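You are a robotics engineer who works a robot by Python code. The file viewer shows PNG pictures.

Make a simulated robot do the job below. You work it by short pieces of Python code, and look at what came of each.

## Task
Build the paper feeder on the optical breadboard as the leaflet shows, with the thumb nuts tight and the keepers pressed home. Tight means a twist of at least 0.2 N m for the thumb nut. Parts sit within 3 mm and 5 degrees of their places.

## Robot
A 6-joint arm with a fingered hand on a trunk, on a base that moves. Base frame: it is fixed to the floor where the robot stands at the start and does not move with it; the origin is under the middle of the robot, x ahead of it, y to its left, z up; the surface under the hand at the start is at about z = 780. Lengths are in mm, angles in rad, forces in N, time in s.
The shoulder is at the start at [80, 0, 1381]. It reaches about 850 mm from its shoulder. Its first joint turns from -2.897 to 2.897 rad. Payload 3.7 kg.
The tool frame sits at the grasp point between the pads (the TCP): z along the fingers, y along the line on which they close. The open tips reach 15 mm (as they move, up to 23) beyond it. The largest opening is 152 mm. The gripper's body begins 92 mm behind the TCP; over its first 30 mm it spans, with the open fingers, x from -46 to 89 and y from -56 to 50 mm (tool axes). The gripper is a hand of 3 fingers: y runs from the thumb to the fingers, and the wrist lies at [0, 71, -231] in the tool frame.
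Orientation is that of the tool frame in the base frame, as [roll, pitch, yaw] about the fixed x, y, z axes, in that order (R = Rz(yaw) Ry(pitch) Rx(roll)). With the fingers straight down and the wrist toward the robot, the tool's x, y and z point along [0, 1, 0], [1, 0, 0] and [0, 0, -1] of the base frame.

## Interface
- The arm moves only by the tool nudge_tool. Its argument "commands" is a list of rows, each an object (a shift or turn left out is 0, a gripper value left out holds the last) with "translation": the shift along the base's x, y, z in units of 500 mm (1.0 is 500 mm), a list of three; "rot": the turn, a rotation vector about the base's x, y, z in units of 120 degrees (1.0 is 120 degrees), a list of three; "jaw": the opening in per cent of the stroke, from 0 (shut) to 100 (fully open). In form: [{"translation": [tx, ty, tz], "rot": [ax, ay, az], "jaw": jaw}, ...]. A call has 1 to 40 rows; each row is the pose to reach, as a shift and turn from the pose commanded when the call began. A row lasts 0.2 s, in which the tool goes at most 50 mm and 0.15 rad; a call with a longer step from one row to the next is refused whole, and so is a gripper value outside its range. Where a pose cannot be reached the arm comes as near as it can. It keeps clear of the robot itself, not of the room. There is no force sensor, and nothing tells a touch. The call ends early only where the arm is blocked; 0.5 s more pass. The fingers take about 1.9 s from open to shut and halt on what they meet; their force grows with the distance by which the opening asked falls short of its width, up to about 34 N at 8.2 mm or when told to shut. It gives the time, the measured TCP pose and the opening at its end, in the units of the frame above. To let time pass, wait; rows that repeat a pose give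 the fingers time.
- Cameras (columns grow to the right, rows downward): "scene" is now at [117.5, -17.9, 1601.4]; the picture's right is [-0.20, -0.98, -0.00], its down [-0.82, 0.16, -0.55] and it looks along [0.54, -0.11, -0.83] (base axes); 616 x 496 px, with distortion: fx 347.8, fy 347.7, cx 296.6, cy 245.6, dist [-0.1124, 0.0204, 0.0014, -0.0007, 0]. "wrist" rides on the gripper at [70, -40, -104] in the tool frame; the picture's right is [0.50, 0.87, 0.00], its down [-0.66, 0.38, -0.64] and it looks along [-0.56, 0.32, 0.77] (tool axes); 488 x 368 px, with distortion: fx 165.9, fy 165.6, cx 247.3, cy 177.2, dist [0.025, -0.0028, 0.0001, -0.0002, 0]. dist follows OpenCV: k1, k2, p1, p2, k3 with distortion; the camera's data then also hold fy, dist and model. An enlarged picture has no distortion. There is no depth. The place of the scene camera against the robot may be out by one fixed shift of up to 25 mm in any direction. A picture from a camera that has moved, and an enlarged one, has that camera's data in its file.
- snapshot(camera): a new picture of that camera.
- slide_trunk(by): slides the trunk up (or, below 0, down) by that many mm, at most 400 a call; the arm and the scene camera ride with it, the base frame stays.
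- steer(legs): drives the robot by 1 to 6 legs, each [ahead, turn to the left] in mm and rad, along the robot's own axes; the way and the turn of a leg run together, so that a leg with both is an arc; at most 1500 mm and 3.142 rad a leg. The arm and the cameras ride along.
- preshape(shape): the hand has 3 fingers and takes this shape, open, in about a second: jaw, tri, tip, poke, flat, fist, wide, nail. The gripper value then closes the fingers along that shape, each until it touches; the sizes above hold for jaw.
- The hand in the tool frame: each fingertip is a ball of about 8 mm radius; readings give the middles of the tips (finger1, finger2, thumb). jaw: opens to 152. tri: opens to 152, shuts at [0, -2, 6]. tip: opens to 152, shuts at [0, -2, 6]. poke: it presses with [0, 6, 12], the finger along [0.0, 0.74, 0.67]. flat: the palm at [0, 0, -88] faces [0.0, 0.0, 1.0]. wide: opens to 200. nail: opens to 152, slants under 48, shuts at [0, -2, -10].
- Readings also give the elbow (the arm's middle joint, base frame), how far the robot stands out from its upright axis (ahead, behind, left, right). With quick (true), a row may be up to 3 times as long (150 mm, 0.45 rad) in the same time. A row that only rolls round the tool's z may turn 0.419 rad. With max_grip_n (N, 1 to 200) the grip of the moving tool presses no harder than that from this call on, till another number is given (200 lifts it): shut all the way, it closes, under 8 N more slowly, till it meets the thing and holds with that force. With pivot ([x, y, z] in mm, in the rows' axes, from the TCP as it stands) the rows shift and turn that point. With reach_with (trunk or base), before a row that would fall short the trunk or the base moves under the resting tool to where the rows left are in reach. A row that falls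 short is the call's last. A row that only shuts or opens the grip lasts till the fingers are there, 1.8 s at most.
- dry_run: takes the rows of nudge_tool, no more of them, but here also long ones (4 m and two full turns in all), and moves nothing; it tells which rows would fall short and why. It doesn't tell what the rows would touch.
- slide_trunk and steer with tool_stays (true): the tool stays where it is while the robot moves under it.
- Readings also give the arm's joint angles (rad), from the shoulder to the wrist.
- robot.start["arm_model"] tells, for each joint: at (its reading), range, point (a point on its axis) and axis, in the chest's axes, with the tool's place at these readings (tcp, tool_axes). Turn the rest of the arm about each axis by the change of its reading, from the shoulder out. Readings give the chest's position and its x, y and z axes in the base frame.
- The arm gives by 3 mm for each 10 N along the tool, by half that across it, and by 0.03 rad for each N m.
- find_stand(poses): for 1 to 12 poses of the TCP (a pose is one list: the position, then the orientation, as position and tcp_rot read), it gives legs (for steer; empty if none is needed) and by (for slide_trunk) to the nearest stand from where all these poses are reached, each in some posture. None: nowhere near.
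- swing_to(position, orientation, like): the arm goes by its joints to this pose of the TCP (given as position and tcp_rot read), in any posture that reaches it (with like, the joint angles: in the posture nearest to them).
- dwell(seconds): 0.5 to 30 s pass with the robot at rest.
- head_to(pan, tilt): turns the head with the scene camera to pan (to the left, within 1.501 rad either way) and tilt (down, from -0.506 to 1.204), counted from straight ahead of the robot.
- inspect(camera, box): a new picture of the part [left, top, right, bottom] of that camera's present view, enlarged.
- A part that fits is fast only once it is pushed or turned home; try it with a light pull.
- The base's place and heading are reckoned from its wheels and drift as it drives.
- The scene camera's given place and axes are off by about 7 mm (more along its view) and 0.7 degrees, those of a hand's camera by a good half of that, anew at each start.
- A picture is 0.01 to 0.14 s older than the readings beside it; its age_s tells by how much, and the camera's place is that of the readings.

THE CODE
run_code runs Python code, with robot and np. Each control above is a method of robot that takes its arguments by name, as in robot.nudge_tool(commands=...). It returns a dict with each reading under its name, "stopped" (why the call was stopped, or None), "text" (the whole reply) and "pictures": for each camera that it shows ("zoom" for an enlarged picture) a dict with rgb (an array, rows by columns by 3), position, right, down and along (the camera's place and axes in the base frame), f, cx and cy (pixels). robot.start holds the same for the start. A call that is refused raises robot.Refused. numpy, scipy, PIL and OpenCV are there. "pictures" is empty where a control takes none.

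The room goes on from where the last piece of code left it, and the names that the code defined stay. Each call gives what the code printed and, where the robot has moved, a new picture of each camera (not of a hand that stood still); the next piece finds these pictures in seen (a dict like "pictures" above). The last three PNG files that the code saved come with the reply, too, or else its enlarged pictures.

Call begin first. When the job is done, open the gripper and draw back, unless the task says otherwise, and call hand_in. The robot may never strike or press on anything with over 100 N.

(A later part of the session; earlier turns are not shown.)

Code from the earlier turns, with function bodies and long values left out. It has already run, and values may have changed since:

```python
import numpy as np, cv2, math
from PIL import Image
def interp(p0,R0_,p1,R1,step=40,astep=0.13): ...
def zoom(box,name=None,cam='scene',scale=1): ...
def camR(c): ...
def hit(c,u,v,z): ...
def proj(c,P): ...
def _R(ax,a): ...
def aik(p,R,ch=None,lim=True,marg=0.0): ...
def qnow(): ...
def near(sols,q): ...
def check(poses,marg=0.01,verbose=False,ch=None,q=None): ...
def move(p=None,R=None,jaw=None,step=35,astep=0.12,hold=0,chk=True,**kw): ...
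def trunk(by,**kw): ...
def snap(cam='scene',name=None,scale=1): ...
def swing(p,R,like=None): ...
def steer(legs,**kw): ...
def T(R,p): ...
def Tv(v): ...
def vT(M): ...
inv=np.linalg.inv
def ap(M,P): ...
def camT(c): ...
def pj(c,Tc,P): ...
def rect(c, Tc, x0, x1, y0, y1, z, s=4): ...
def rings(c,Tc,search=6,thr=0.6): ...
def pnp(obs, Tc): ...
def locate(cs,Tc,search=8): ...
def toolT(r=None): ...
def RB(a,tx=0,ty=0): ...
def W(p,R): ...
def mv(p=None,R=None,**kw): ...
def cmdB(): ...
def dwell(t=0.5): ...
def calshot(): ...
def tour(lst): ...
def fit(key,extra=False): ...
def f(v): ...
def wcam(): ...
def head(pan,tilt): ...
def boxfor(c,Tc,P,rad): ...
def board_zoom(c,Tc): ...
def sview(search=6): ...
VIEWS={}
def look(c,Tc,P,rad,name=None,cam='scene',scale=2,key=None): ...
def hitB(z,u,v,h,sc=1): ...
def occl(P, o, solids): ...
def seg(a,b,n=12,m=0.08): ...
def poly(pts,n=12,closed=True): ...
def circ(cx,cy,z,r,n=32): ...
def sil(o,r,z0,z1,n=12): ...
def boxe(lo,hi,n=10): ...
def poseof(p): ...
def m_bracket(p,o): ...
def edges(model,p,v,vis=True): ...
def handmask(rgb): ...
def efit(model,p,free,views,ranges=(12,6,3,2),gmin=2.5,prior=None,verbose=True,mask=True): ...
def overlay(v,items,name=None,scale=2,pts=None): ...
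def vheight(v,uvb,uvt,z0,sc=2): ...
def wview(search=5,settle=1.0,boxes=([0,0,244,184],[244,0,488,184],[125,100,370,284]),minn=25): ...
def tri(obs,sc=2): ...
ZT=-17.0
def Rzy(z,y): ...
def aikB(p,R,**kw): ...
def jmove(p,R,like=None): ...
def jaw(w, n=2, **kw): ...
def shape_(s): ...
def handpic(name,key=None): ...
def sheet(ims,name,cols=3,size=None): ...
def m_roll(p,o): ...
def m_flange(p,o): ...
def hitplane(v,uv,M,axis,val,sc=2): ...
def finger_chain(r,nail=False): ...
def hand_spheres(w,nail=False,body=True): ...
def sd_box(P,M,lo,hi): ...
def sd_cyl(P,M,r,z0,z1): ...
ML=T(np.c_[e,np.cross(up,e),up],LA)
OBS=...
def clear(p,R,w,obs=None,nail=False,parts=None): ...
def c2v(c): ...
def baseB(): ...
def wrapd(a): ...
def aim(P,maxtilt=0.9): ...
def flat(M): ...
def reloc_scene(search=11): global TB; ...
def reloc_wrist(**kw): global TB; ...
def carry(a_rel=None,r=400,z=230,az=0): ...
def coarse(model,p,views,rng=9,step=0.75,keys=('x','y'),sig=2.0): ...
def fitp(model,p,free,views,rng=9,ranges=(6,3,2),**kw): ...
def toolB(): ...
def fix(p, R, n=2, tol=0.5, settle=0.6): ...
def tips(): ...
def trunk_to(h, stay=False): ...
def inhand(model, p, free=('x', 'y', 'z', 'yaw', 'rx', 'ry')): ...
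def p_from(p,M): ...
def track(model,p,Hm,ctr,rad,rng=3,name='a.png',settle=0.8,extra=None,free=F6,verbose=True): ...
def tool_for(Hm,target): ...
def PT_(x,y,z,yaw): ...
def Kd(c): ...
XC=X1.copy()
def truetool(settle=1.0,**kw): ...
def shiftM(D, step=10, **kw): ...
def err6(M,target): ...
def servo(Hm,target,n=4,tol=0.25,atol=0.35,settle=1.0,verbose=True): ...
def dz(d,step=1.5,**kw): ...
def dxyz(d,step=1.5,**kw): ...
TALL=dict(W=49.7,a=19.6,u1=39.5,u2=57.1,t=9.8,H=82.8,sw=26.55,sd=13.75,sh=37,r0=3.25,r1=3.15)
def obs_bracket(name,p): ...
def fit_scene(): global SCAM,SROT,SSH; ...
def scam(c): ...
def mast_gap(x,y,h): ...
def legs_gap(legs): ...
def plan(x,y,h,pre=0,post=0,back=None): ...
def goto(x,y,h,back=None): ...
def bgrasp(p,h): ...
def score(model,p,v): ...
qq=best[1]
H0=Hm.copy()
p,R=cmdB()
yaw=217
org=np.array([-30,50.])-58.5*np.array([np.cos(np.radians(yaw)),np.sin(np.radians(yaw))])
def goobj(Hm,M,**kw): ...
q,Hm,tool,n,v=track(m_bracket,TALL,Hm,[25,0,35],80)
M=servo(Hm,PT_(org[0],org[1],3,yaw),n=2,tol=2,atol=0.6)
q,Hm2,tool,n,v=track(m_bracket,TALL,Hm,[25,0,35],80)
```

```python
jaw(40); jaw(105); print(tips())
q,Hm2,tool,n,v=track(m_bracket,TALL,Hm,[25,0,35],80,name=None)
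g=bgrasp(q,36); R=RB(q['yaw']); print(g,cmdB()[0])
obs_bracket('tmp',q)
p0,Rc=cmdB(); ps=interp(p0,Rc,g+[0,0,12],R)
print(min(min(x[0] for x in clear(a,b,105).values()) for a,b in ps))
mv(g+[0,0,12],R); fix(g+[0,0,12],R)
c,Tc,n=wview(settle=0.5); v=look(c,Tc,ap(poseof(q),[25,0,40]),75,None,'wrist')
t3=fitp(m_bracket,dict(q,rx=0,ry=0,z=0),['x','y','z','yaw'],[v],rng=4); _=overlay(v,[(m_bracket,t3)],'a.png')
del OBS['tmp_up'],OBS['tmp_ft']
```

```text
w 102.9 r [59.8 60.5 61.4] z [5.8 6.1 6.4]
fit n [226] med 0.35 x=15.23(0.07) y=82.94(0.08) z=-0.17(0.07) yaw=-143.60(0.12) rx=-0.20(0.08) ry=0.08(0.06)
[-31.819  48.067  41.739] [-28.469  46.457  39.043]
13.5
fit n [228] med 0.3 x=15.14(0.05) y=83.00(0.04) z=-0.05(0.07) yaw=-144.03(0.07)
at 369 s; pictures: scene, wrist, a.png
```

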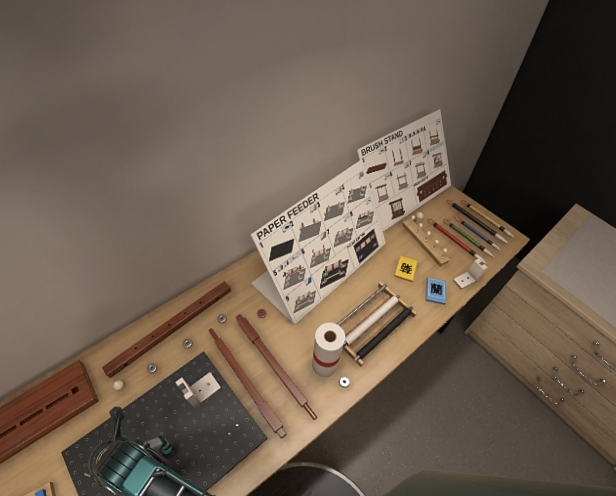

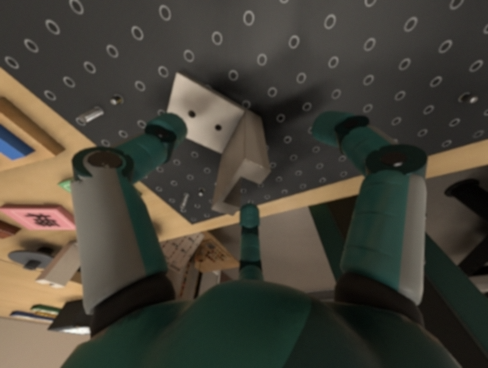

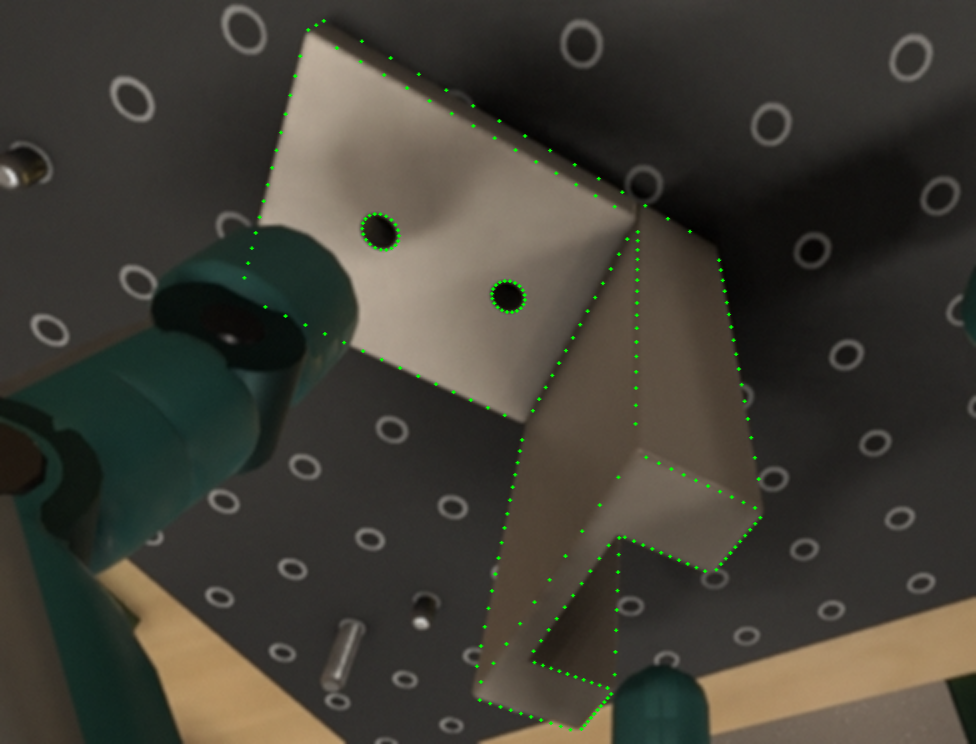

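```python
def grip_bracket(t3,h=34,u=57.5,w0=60,ws=(40,32,27,22,18)):
    g=ap(poseof(t3),[u,0,h+6]); R=RB(t3['yaw'])
    jaw(w0); mv(g,R,step=8); servo(np.eye(4),T(R,g),n=2,tol=0.6,atol=0.6,settle=0.6)
    for w in ws: jaw(w); dwell(0.5); print(w,tips())
    return inv(T(R,g))@poseof(t3)
Hm=grip_bracket(t3)
q,Hm,tool,n,v=track(m_bracket,TALL,Hm,[25,0,35],72,rng=5); print(vT(Hm))
dz(12,step=4)
q,Hm,tool,n,v=track(m_bracket,TALL,Hm,[25,0,35],72,rng=5); print(vT(Hm),tips())
```

```text
servo 70 [ 1.61  0.58 -1.96  0.07  0.32 -0.51]
 servo 69 [-0.42 -0.31  0.03  0.13 -0.37 -0.02]
40 w 39.8 r [28.6 28.2 28.3] z [6.4 5.5 6. ]
32 w 32.4 r [25.4 24.2 23.4] z [6.7 5.7 6.3]
27 w 28.4 r [14.  14.6 23.1] z [2.5 2.8 5. ]
22 w 27.1 r [ 9.7 10.  23.1] z [1.8 2.2 5. ]
18 w 28.6 r [ 9.7 10.  23.1] z [1.8 2.2 5. ]
fit n [185] med 0.28 x=15.58(0.05) y=83.29(0.07) z=1.22(0.12) yaw=-143.96(0.09) rx=-0.23(0.08) ry=1.32(0.12)
[ -0.115 -58.174  38.88   -2.218  -2.214  -0.025]
fit n [187] med 0.21 x=15.88(0.05) y=83.44(0.05) z=14.25(0.10) yaw=-143.82(0.09) rx=0.17(0.09) ry=1.48(0.08)
[ -0.128 -58.242  38.595  -2.215  -2.207  -0.021] w 28.6 r [ 9.7 10.  23.1] z [1.8 2.2 5. ]
at 384 s; pictures: scene, wrist, a.png
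```

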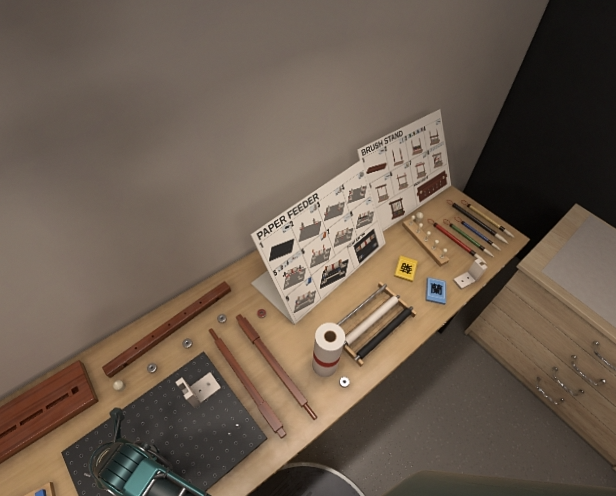

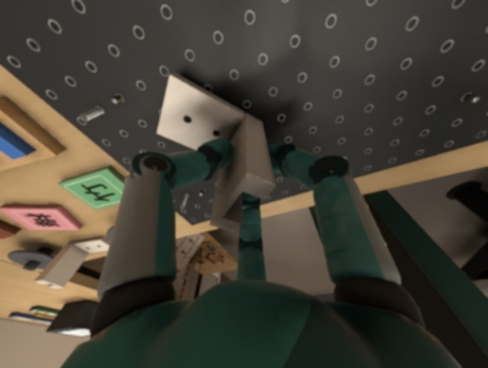

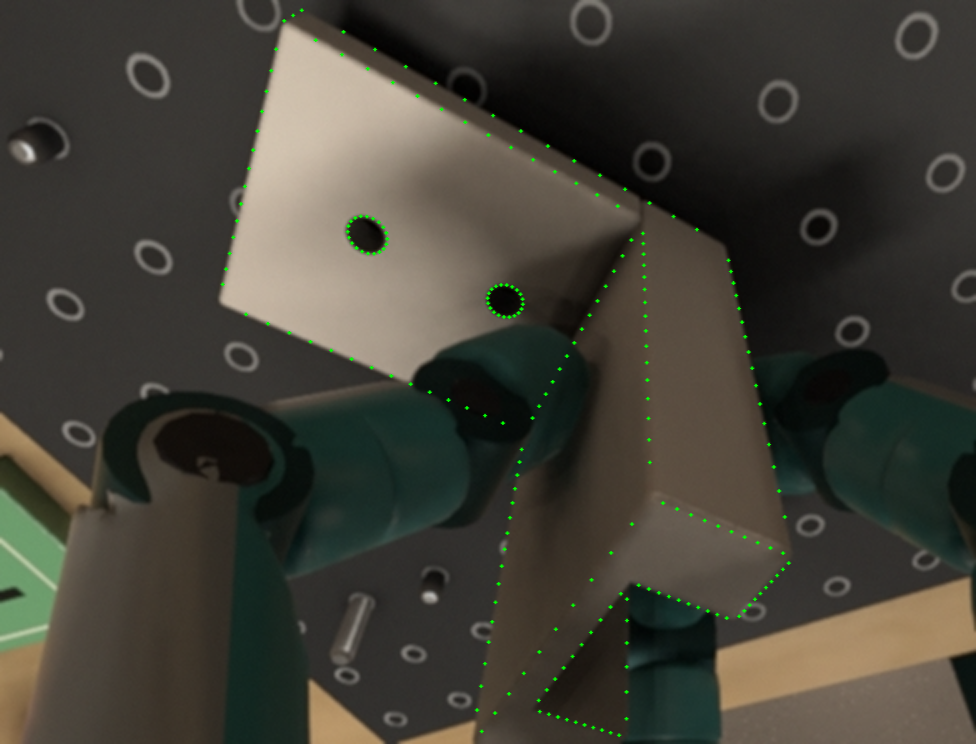

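```python
def seat_bracket(BR,Hm,x,y,yaw):
    q,Hm,tool,n,v=track(m_bracket,BR,Hm,[25,0,30],75)
    M=servo(Hm,PT_(x,y,24,yaw))
    zc=M[2,3]
    for zt in (21,18,14,9,5,2,-1.2):
        dz(zt-zc); zc=zt
        q,Hm2,tool,n,v=track(m_bracket,BR,Hm,[25,0,30],75,settle=0.5,verbose=False)
        e=err6(poseof(q),PT_(x,y,zt,yaw)); eh=err6(Hm2,Hm); print(zt,'err',np.round(e,2),'in hand',np.round(eh,2))
        if np.abs(eh[3:]).max()>1.5 or (e[2]>1.8 and zt>0): print('catch'); return False,Hm2
        if np.abs(e[:2]).max()>0.3 and zt>3: dxyz([-0.7*e[0],-0.7*e[1],0])
    return True,Hm2
dz(30,step=10); goobj(Hm,PT_(50,162.5,45,-90),step=20)
c,Tc,n=reloc_wrist()
ok,Hm2=seat_bracket(TALL,Hm,50,162.5,-90)
```

```text
reloc wrist 96 [ 0.183 -1.175 -0.963] 0.0009
fit n [181] med 0.2 x=51.38(0.05) y=162.48(0.05) z=44.28(0.10) yaw=-90.39(0.09) rx=0.08(0.09) ry=-0.01(0.08)
 servo 97 [ 1.41 -0.01 20.29 -0.01 -0.08 -0.39]
 servo 83 [ 0.73 -0.27 -0.11 -0.1   0.    0.11]
 servo 85 [ 0.02  0.43 -0.48 -0.1   0.    0.11]
 servo 83 [-0.3  -0.02  0.26  0.19  0.39 -0.4 ]
 servo 84 [ 0.33  0.07  0.58  0.22 -0.31  0.11]
21 err [ 0.19  0.05 -0.56  0.15 -0.27  0.12] in hand [ 0.02  0.    0.01 -0.08 -0.05 -0.01]
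18 err [-0.53  0.41 -0.47  0.03 -0.35  0.02] in hand [ 0.14  0.05  0.04 -0.16  0.04  0.08]
14 err [ 0.43  0.12 -0.84  0.19 -0.27  0.02] in hand [ 0.09 -0.02 -0.04 -0.04 -0.05  0.09]
9 err [ 0.05 -0.46 -0.75  0.18 -0.25  0.04] in hand [ 0.08 -0.03 -0.06 -0.05 -0.06  0.06]
5 err [ 0.26  0.13 -0.74 -0.04 -0.02  0.17] in hand [-0.1   0.03  0.12 -0.22 -0.25 -0.04]
2 err [ 0.17  0.15 -0.46  0.18  0.05  0.1 ] in hand [-0.18 -0.05  0.16 -0.02 -0.34  0.02]
-1.2 err [-0.29  0.12  1.21  0.06 -0.01  0.04] in hand [-0.03 -0.02 -0.04 -0.19 -0.35  0.05]
at 411 s; pictures: scene, wrist, a.png
```

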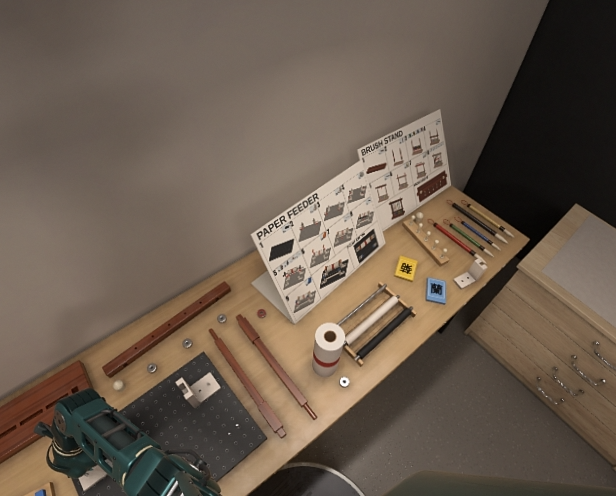

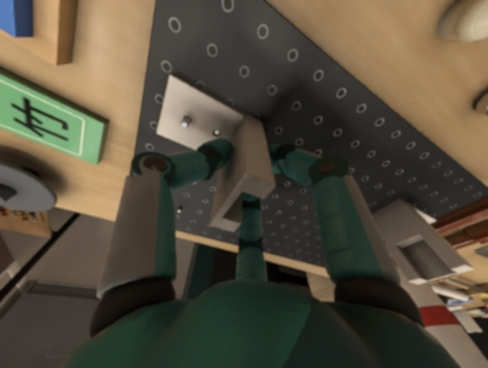

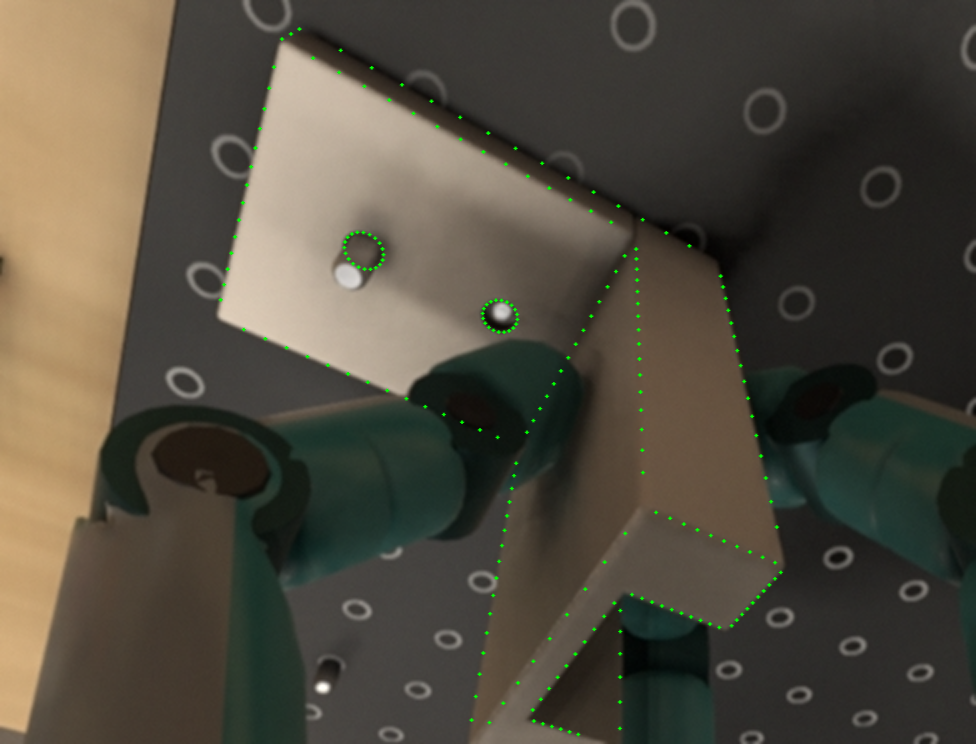

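```python
dz(1); jaw(40); jaw(62); dz(75,step=15)
FL=dict(TALL,x=50,y=162.5,z=0,yaw=-90,rx=0,ry=0)
c,Tc,n=wview(); v=look(c,Tc,[50,140,35],70,None,'wrist'); FL=efit(m_bracket,FL,['x','y','z','yaw'],[v],ranges=(4,2,1.5)); obs_bracket('FL',FL)
dz(60,step=30); mv(*carry(-130,400,240))
goto(-545,-800,-20,back=False); print(baseB())
mv(*carry(-135,380,240,az=-60))
reloc_scene()
aim([-190,-950,0]); c,Tc,n=sview(); v=look(c,Tc,[-190,-950,20],110,'a.png',key='s4_short'); print(n)
```

```text
fit n [218] med 0.18 x=49.77(0.04) y=162.61(0.03) z=-0.04(0.09) yaw=-90.04(0.05)
legs [[-40.0, 0.0], [0.0, -1.77], [706.71, 0.0], [0.0, 1.38]] gap 51
[-550.106 -794.36   -18.735]
reloc scene 141 0.005 [-2.401 -0.341  1.281  0.    -0.    -0.007]
base [-542.497 -797.667  -18.352]
0
at 440 s; pictures: scene, wrist, loc.png, a.png
```

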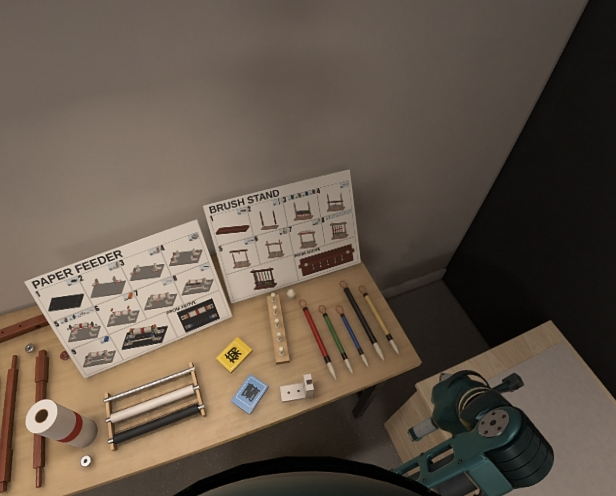

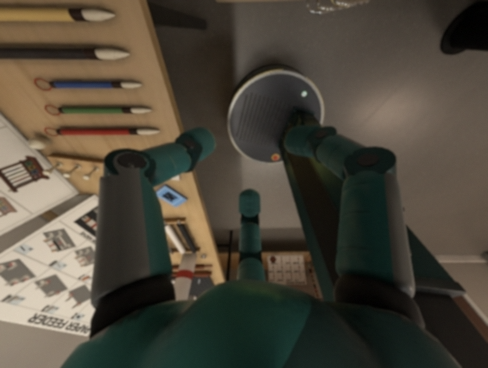

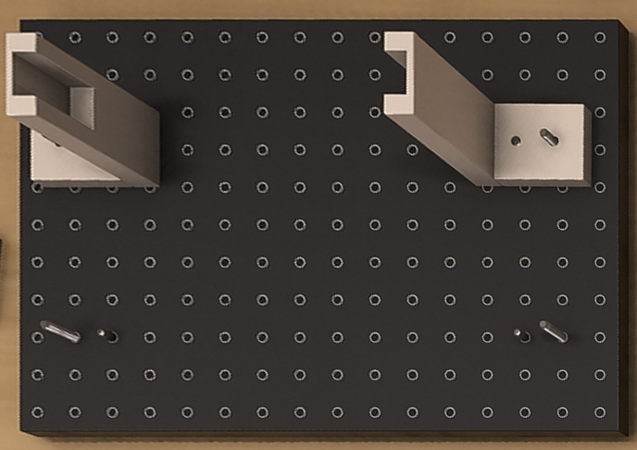

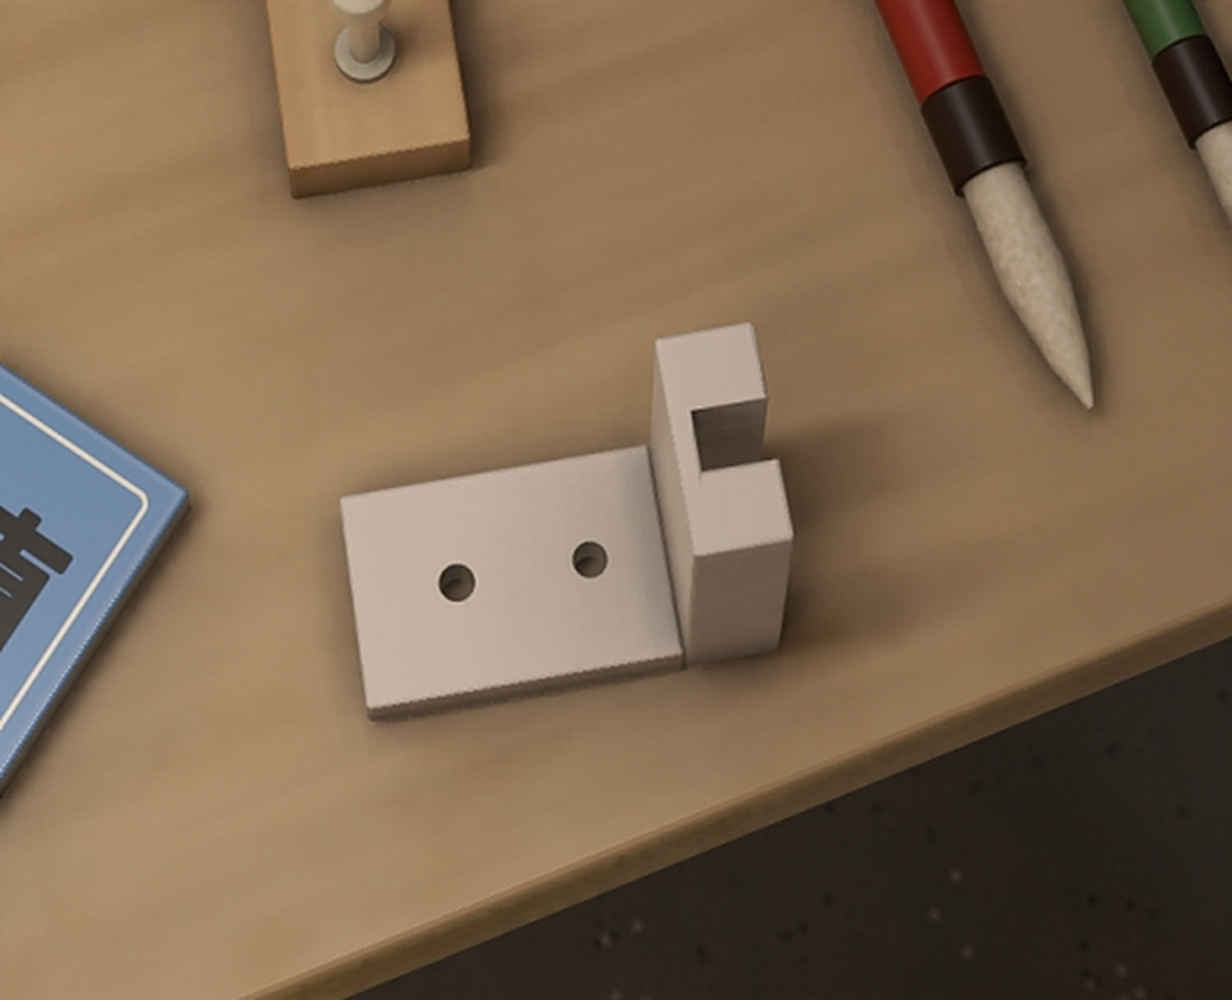

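```python
aim([60,-650,80]); c,Tc,n=sview()
def leafpatch(c,Tc,u0,u1,w0,w1,name,s=8):
    P=ap(ML,[[u0,0,w0],[u1,0,w0],[u0,0,w1],[u1,0,w1]]); uv=pj(c,Tc,P)
    z=zoom([uv[:,0].min()-2,uv[:,1].min()-2,uv[:,0].max()+2,uv[:,1].max()+2])
    U,Wv=np.meshgrid(u0+np.arange(int((u1-u0)*s))/s,w1-np.arange(int((w1-w0)*s))/s)
    q=pj(z,Tc,ap(ML,np.c_[U.ravel(),np.zeros(U.size),Wv.ravel()])).astype(np.float32)
    im=cv2.remap(z['rgb'],q[:,0].reshape(U.shape),q[:,1].reshape(U.shape),cv2.INTER_CUBIC); Image.fromarray(im).save(name)
leafpatch(c,Tc,0,215,90,190,'a.png',7)
leafpatch(c,Tc,205,420,90,190,'b.png',7)
leafpatch(c,Tc,100,420,0,100,'c.png',5)
VIEWS['s4_rack']=look(c,Tc,[-90,-600,0],150,None)
```

```text
at 442 s; pictures: scene, wrist, a.png, b.png, c.png
```

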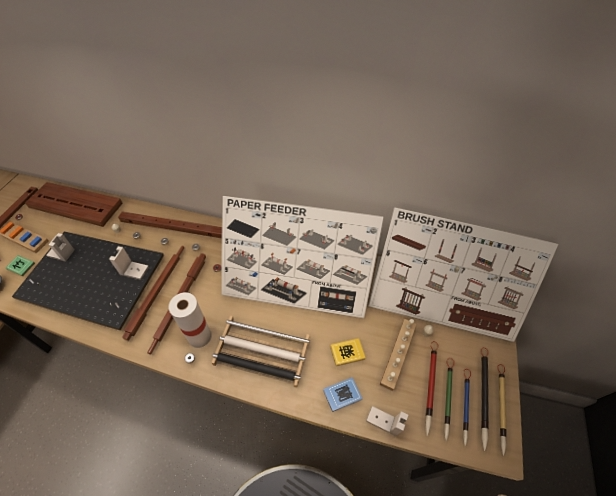

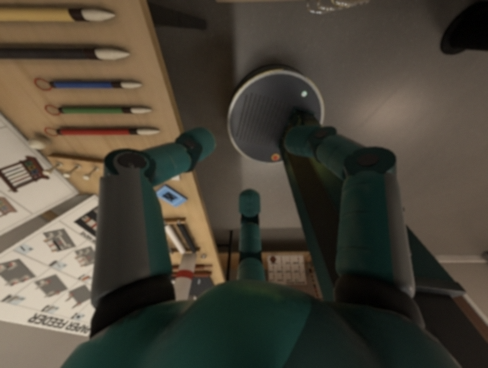

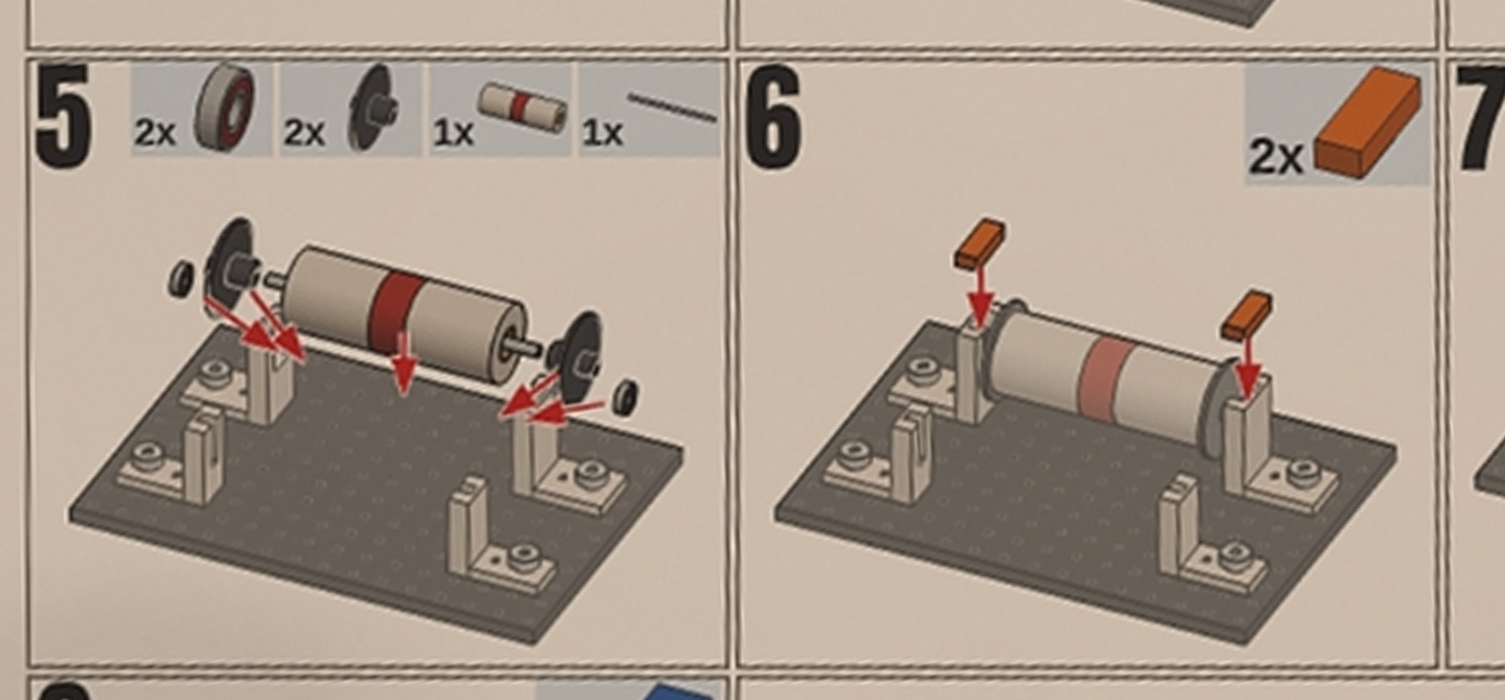

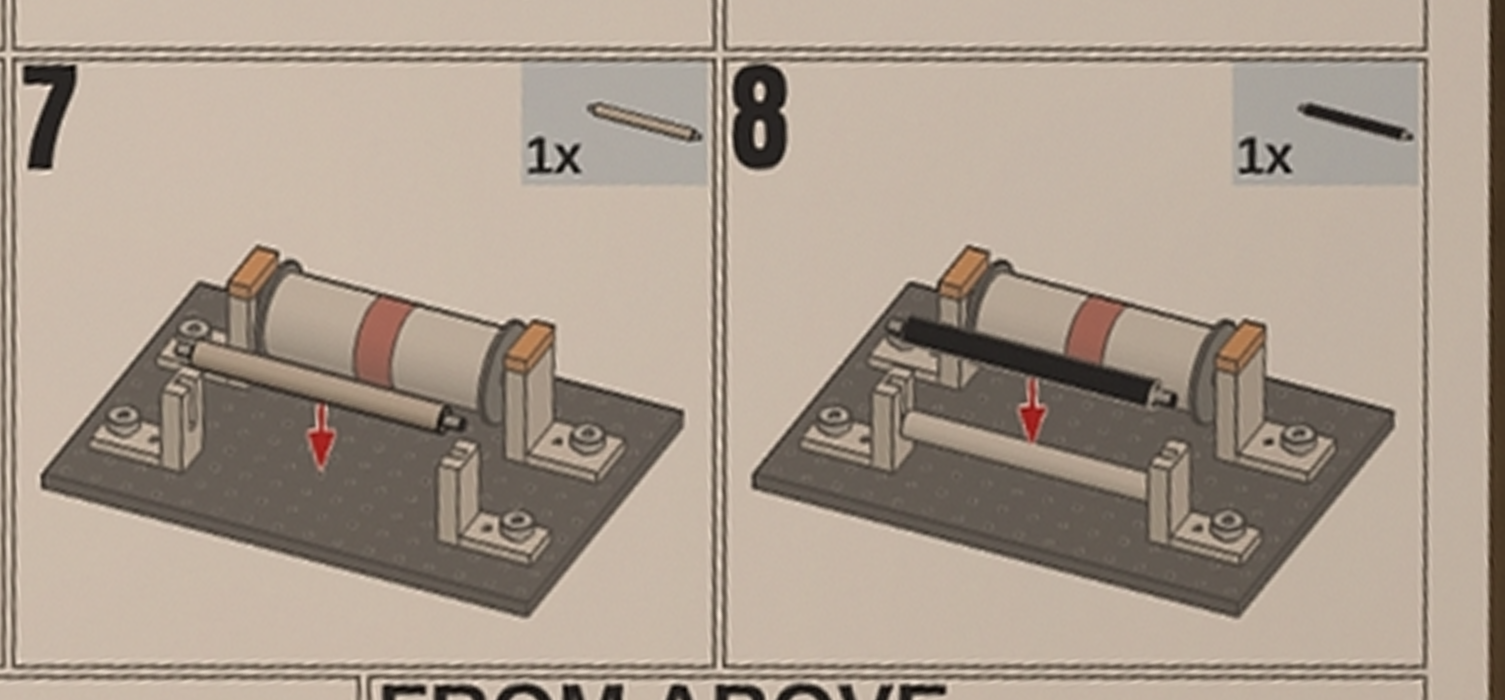

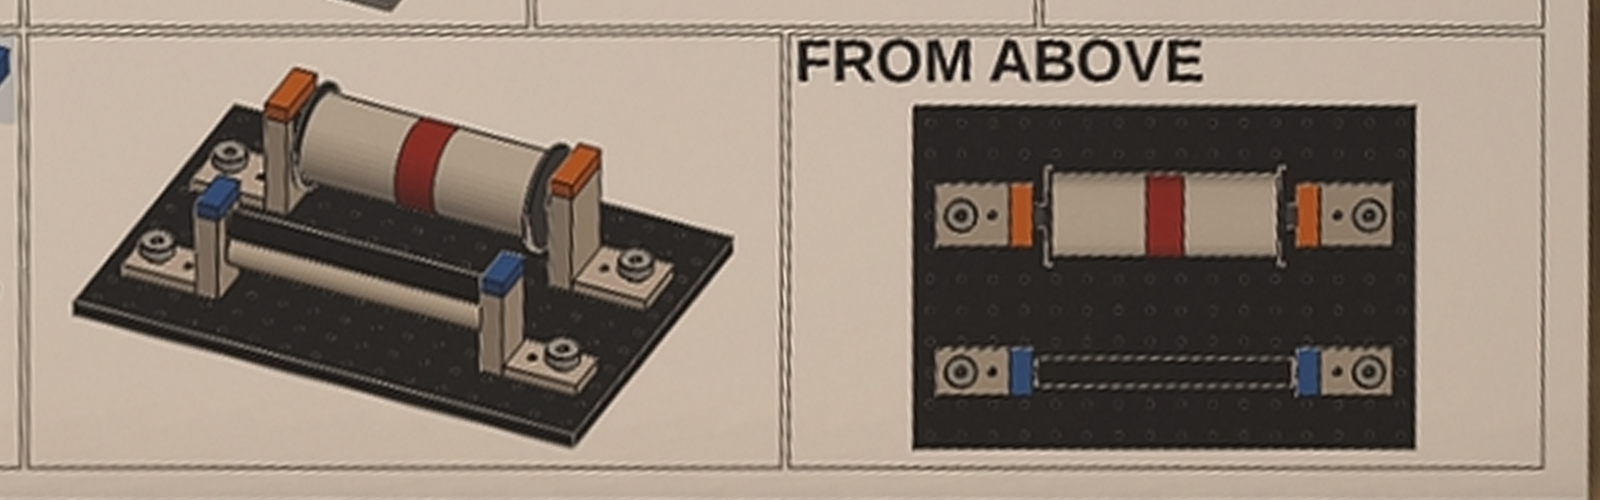

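```python
SHORT=dict(W=37.7,a=19.6,u1=39.5,u2=57.1,t=9.8,H=71.8,sw=10.65,sd=13.75,sh=40,r0=3.25,r1=3.15)
v=VIEWS['s4_short']; a_=hitB(v,457,582,-7,2); b_=hitB(v,589,559,-7,2); print(a_,b_)
sr=dict(SHORT,x=a_[0],y=a_[1],z=ZT,yaw=np.degrees(np.arctan2(*(b_-a_)[[1,0]])),rx=0,ry=0)
sr=efit(m_bracket,sr,['x','y','yaw','H','W','sw'],[v],ranges=(5,3,2))
mv([-260,-1090,150],RB(-175))
c,Tc,n=wview(); v2=look(c,Tc,ap(poseof(sr),[35,0,35]),60,None,'wrist')
q=fitp(m_bracket,sr,['x','y','z','yaw'],[v2]); q=efit(m_bracket,q,['x','y','z','yaw','sh','H'],[v2],ranges=(10,5,2))
_=overlay(v2,[(m_bracket,q)],'a.png')
```

```text
[-184.622 -919.722   -7.   ] [-190.492 -943.812   -7.   ]
fit n [261] med 0.26 x=-184.79(0.04) y=-919.77(0.03) yaw=-103.67(0.09) H=70.16(0.31) W=37.54(0.07) sw=10.41(0.16)
fit n [37] med 0.26 x=-190.10(0.22) y=-925.03(0.85) z=-19.19(1.24) yaw=-102.78(0.20)
fit n [38] med 0.14 x=-190.21(0.22) y=-925.26(0.84) z=-18.47(1.44) yaw=-102.73(0.20) sh=34.89(0.53) H=64.67(0.74)
at 445 s; pictures: scene, wrist, a.png
```

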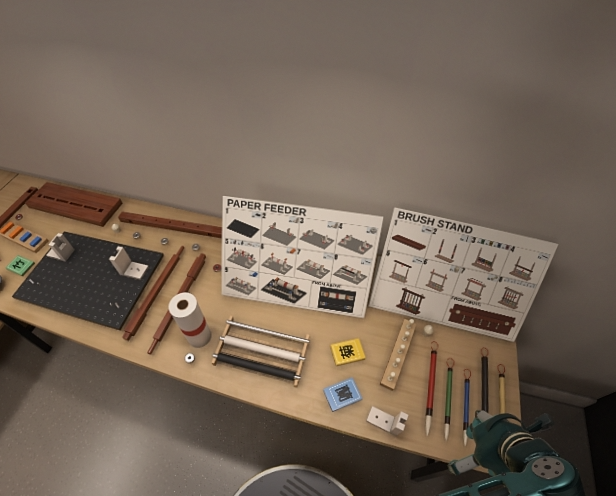

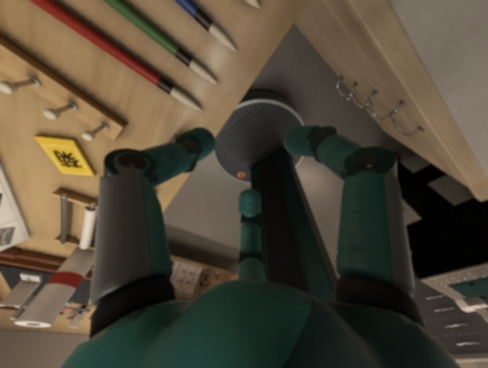

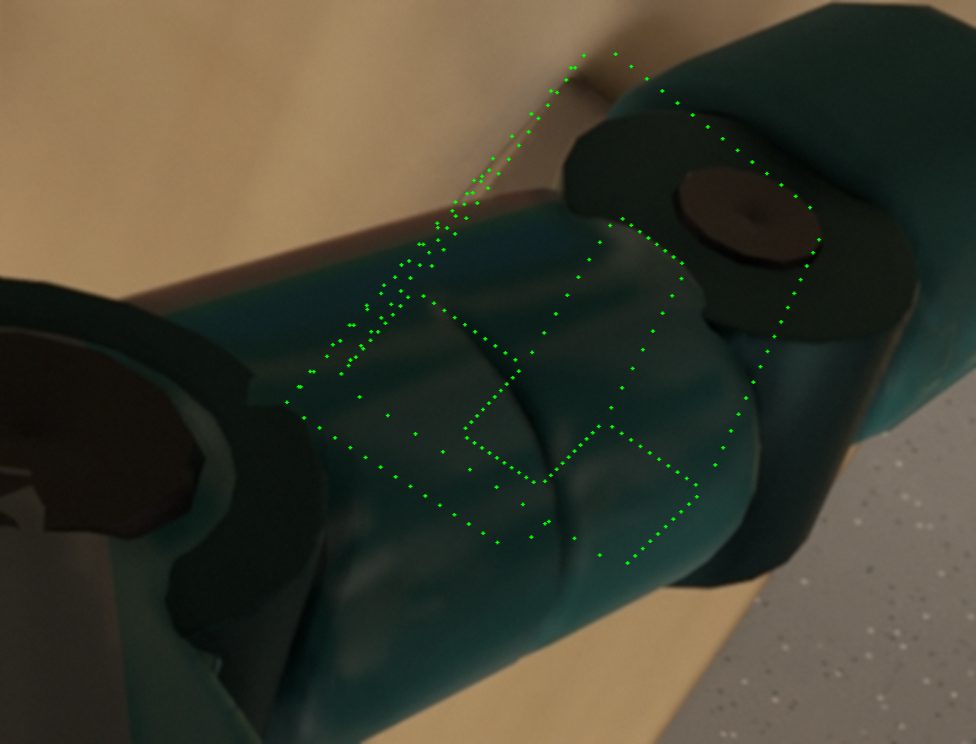

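```python
mv([-205,-1010,125],RB(-190))
c,Tc,n=wview(); v2=look(c,Tc,ap(poseof(sr),[35,0,35]),60,None,'wrist')
q=fitp(m_bracket,sr,['x','y','z','yaw'],[v2]); q=efit(m_bracket,q,['x','y','z','yaw','sh','H'],[v2],ranges=(10,5,2))
_=overlay(v2,[(m_bracket,q)],'a.png')
```

```text
fit n [208] med 0.38 x=-186.76(0.04) y=-917.67(0.14) z=-17.64(0.23) yaw=-103.78(0.06)
fit n [207] med 0.28 x=-186.88(0.06) y=-917.16(0.09) z=-19.18(0.17) yaw=-103.66(0.08) sh=40.62(0.25) H=71.30(0.10)
at 447 s; pictures: scene, wrist, a.png
```

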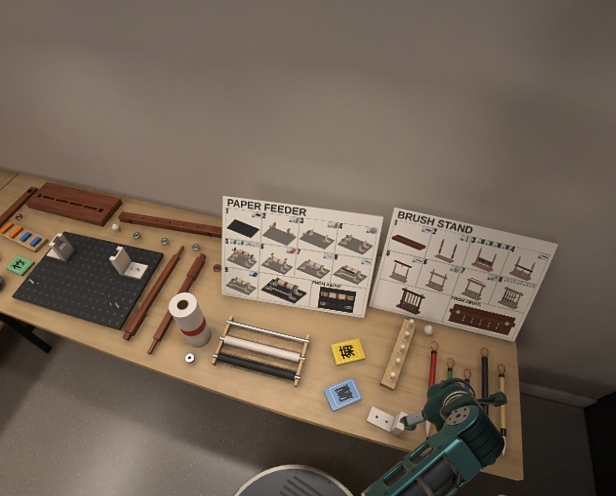

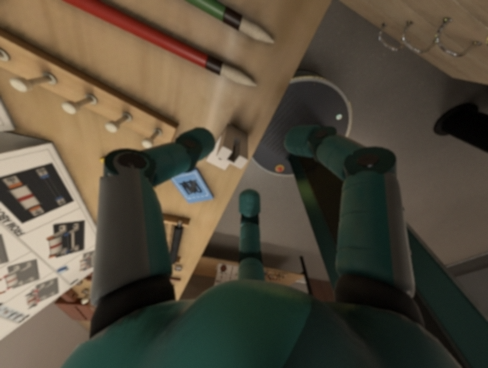

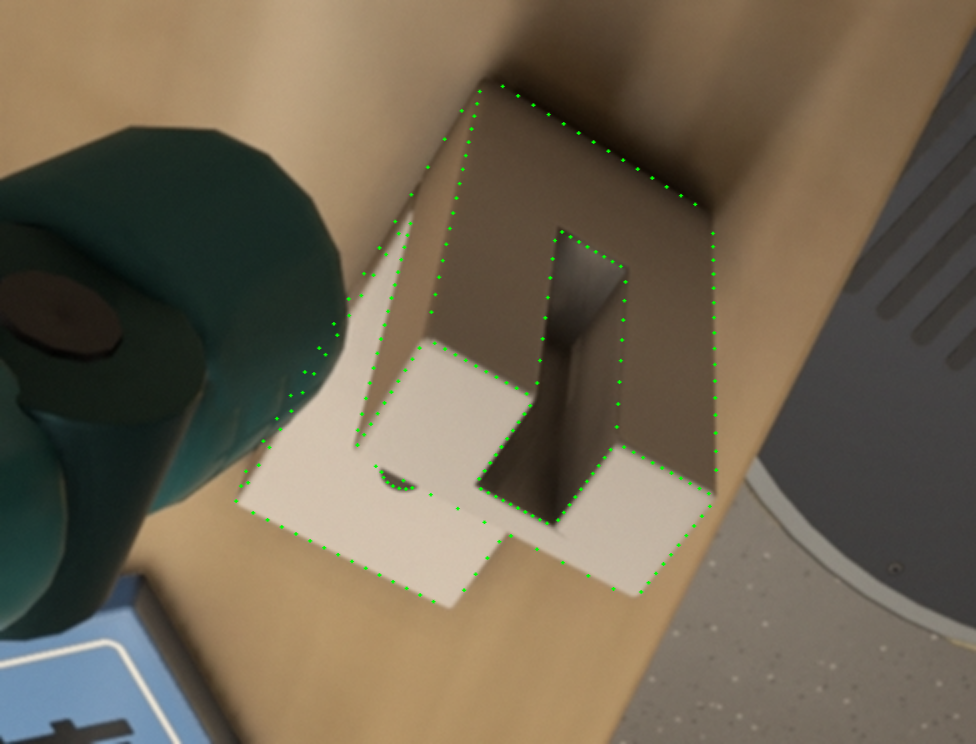

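```python
SHORT.update(H=71,sh=40.6)
sr=dict(q,**SHORT); sr['z']=-18.5
g=ap(poseof(sr),[57.5,0,40]); R=RB(sr['yaw']); print(aikB(g,R),aikB(g+[0,0,55],R))
mv(g+[0,0,75],RB(-150)); mv(g+[0,0,52],R); fix(g+[0,0,52],R)
c,Tc,n=wview(settle=0.5); v=look(c,Tc,ap(poseof(sr),[25,0,35]),70,None,'wrist')
t3=fitp(m_bracket,sr,['x','y','z','yaw'],[v],rng=4)
mv(ap(poseof(t3),[57.5,0,60]),RB(t3['yaw']),step=12)
Hm=grip_bracket(t3)
q,Hm,tool,n,v=track(m_bracket,SHORT,Hm,[25,0,30],68,rng=5); print(vT(Hm))
dz(12,step=4)
q,Hm,tool,n,v=track(m_bracket,SHORT,Hm,[25,0,30],68,rng=5); print(vT(Hm),tips())
```

```text
[array([ 0.401,  0.145,  0.   ,  1.212,  0.612, -1.7  ,  1.06 ])] [array([ 0.401,  0.103,  0.   ,  1.48 ,  0.642, -1.884,  1.197])]
fit n [242] med 0.21 x=-187.78(0.04) y=-919.40(0.03) z=-17.14(0.10) yaw=-103.70(0.06)
 servo 0 [ 0.23 -0.04 -0.39  0.02 -0.01  0.02]
40 w 39.3 r [27.5 28.5 28.6] z [5.7 6.3 6.7]
32 w 30.5 r [23.  21.8 22.2] z [6.3 5.7 5. ]
27 w 27.7 r [19.8 19.3 21.9] z [5.1 4.5 5.9]
22 w 26.0 r [13.  11.4 23.2] z [2.5 3.  6.6]
18 w 26.3 r [10.5 10.3 23.6] z [1.5 1.8 4.9]
fit n [188] med 0.32 x=-187.40(0.06) y=-919.16(0.05) z=-16.87(0.10) yaw=-103.78(0.12) rx=-0.20(0.10) ry=0.48(0.08)
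[  0.186 -57.827  39.164  -2.217  -2.221  -0.013]
fit n [195] med 0.27 x=-186.98(0.05) y=-919.80(0.05) z=-2.84(0.10) yaw=-103.80(0.09) rx=-0.17(0.09) ry=0.97(0.09)
[  0.139 -58.038  38.739  -2.212  -2.217  -0.021] w 27.4 r [10.5 10.3 23.6] z [1.5 1.8 4.9]
at 467 s; pictures: scene, wrist, a.png
```

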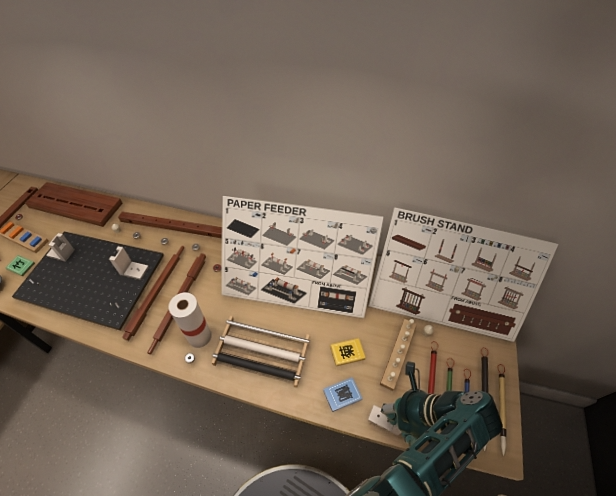

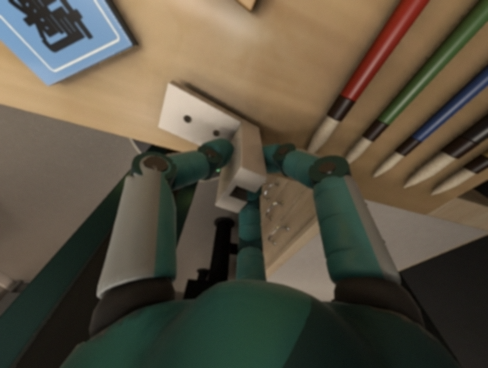

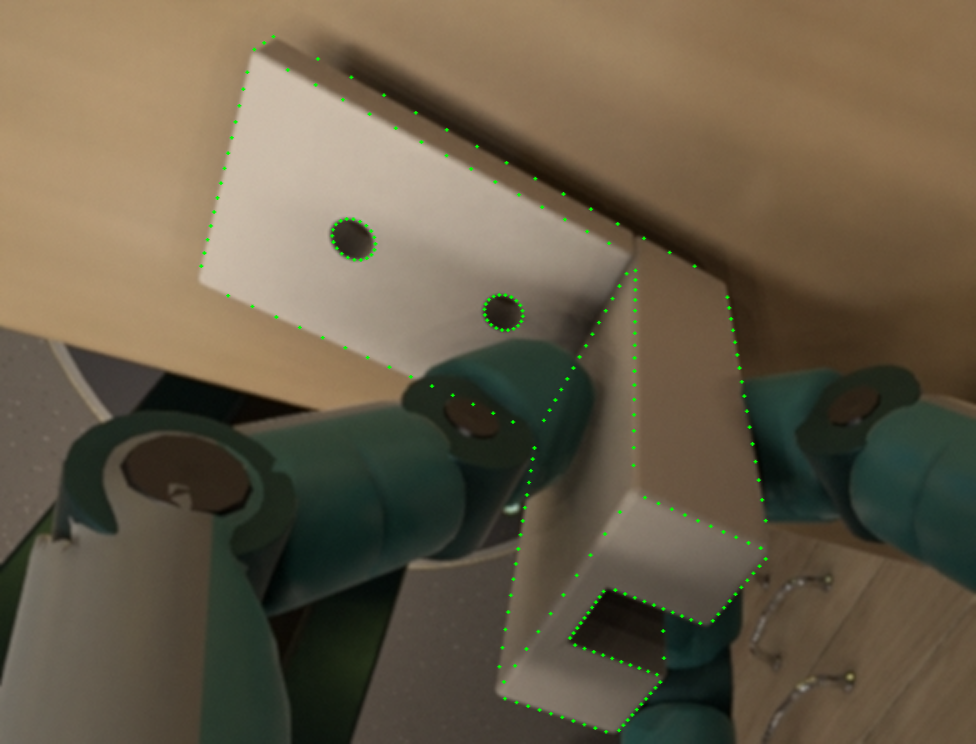

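```python
dz(50,step=15); mv(*carry(-130,400,240),step=25)
goto(-480,0,0); print(baseB())
mv(*carry(-130,380,240,az=50),step=25)
reloc_scene()
print(clear(*tool_for(Hm,PT_(-75,162.5,0,-90)),62))
goobj(Hm,PT_(-90,162.5,110,-90),step=25); goobj(Hm,PT_(-75,162.5,45,-90),step=20)
c,Tc,n=reloc_wrist()
q,Hm2,tool,n,v=track(m_bracket,SHORT,Hm,[25,0,30],68); print(err6(Hm2,Hm)); Hm=Hm2
```

```text
legs [[0.0, 1.81], [799.78, 0.0], [0.0, -1.49]] gap 133
[-470.896   -5.671   -2.077]
reloc scene 137 0.006 [-11.586  -9.807   0.532  -0.      0.     -0.01 ]
base [-459.356   -0.049   -1.531]
{'leaf': (487.0, 3), 'roll': (394.7, 3), 'table': (41.5, 2), 'board': (24.5, 2), 'wall': (336.5, 4), 'FR_up': (174.1, 0), 'FR_ft': (205.3, 0), 'FL_up': (44.0, 0), 'FL_ft': (71.4, 0)}
reloc wrist 83 [-0.956  1.146  0.882] 0.0001
fit n [180] med 0.21 x=-74.32(0.05) y=162.57(0.04) z=45.04(0.08) yaw=-90.06(0.10) rx=0.33(0.11) ry=0.59(0.08)
[ 1.114 -0.459 -0.69   0.608  0.381  0.039]
at 495 s; pictures: scene, wrist, loc.png, a.png
```

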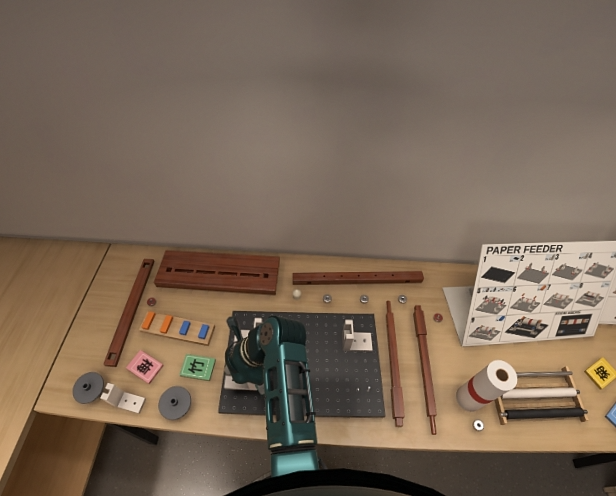

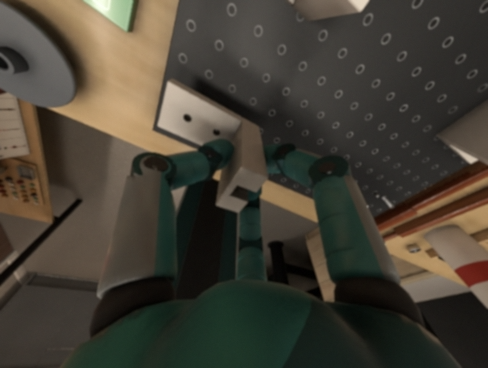

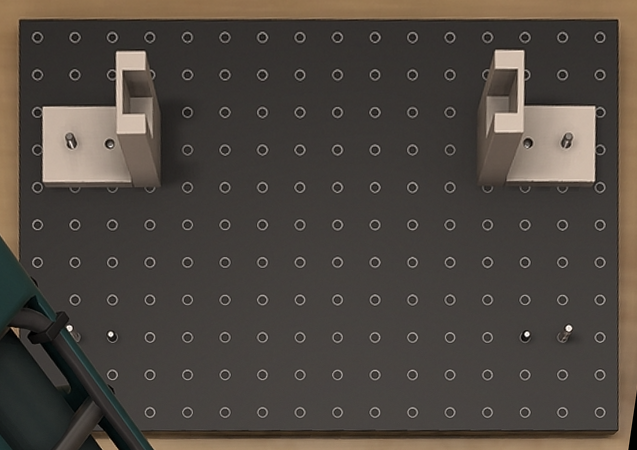

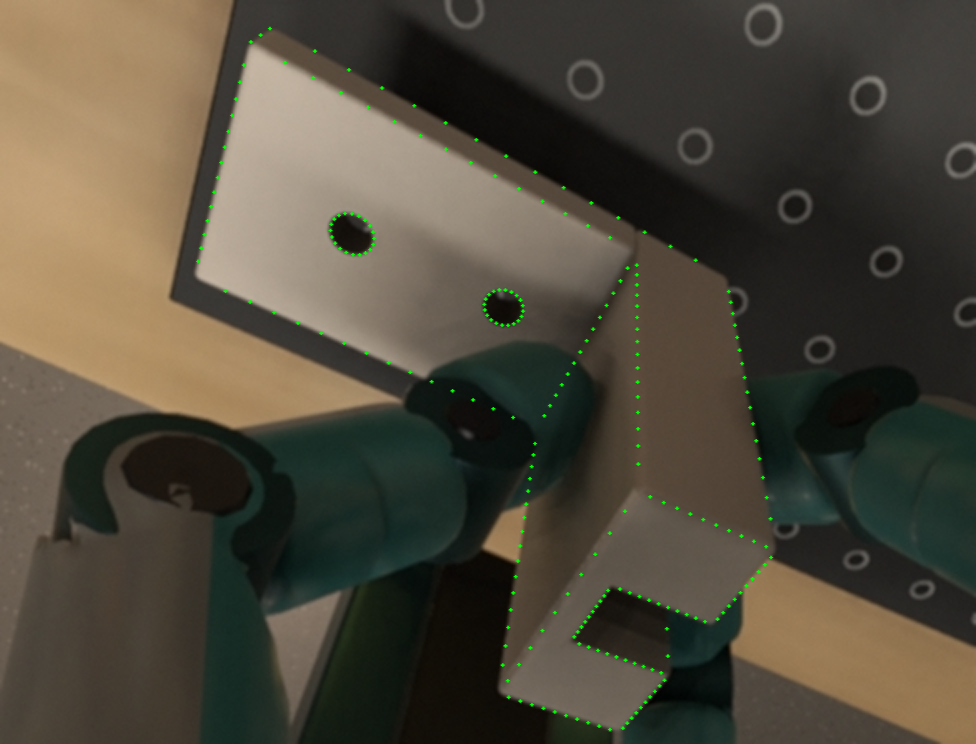

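```python
ok,Hm2=seat_bracket(SHORT,Hm,-75,162.5,-90)
if ok:
    dz(1); jaw(40); jaw(62); dz(60,step=15)
    NL=dict(SHORT,x=-75,y=162.5,z=0,yaw=-90,rx=0,ry=0)
    c,Tc,n=wview(); v=look(c,Tc,[-75,140,30],70,None,'wrist'); NL=efit(m_bracket,NL,['x','y','z','yaw'],[v],ranges=(4,2,1.5)); obs_bracket('NL',NL); overlay(v,[(m_bracket,NL)],'a.png')
```

```text
fit n [177] med 0.18 x=-74.35(0.05) y=162.59(0.04) z=45.08(0.08) yaw=-90.06(0.11) rx=0.34(0.11) ry=0.60(0.08)
 servo 83 [ 0.66  0.09 21.09  0.6  -0.34 -0.06]
 servo 75 [ 0.76 -0.36  0.35  0.06 -0.3  -0.07]
 servo 73 [-0.74  0.62 -0.18  0.02  0.21 -0.07]
 servo 74 [-0.45  0.15 -0.4   0.02  0.2  -0.07]
 servo 74 [-0.1   0.16 -0.06  0.01 -0.12  0.22]
21 err [ 0.42  0.25 -0.29  0.   -0.16  0.28] in hand [ 0.03 -0.   -0.03 -0.01  0.04 -0.06]
18 err [ 0.46 -0.67 -0.28  0.08 -0.23  0.29] in hand [ 0.04 -0.04 -0.04  0.06  0.11 -0.06]
14 err [-0.62  0.33  0.42  0.03 -0.19  0.24] in hand [ 0.06 -0.02 -0.01  0.02  0.08 -0.01]
9 err [ 0.52  0.48  0.18 -0.   -0.16  0.27] in hand [ 0.03 -0.   -0.01 -0.01  0.04 -0.04]
5 err [ 0.08  0.23 -0.11  0.02 -0.15  0.23] in hand [-0.03 -0.01  0.04  0.01  0.03 -0.  ]
2 err [ 0.09  0.22 -0.04  0.01 -0.24  0.3 ] in hand [ 0.   -0.03 -0.01  0.01  0.11 -0.08]
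-1.2 err [-0.39  0.24  0.94  0.25 -0.39  0.28] in hand [ 0.15 -0.13 -0.24  0.19  0.25 -0.07]
fit n [225] med 0.22 x=-75.23(0.05) y=162.70(0.03) z=-0.05(0.10) yaw=-89.93(0.06)
at 523 s; pictures: scene, wrist, a.png
```

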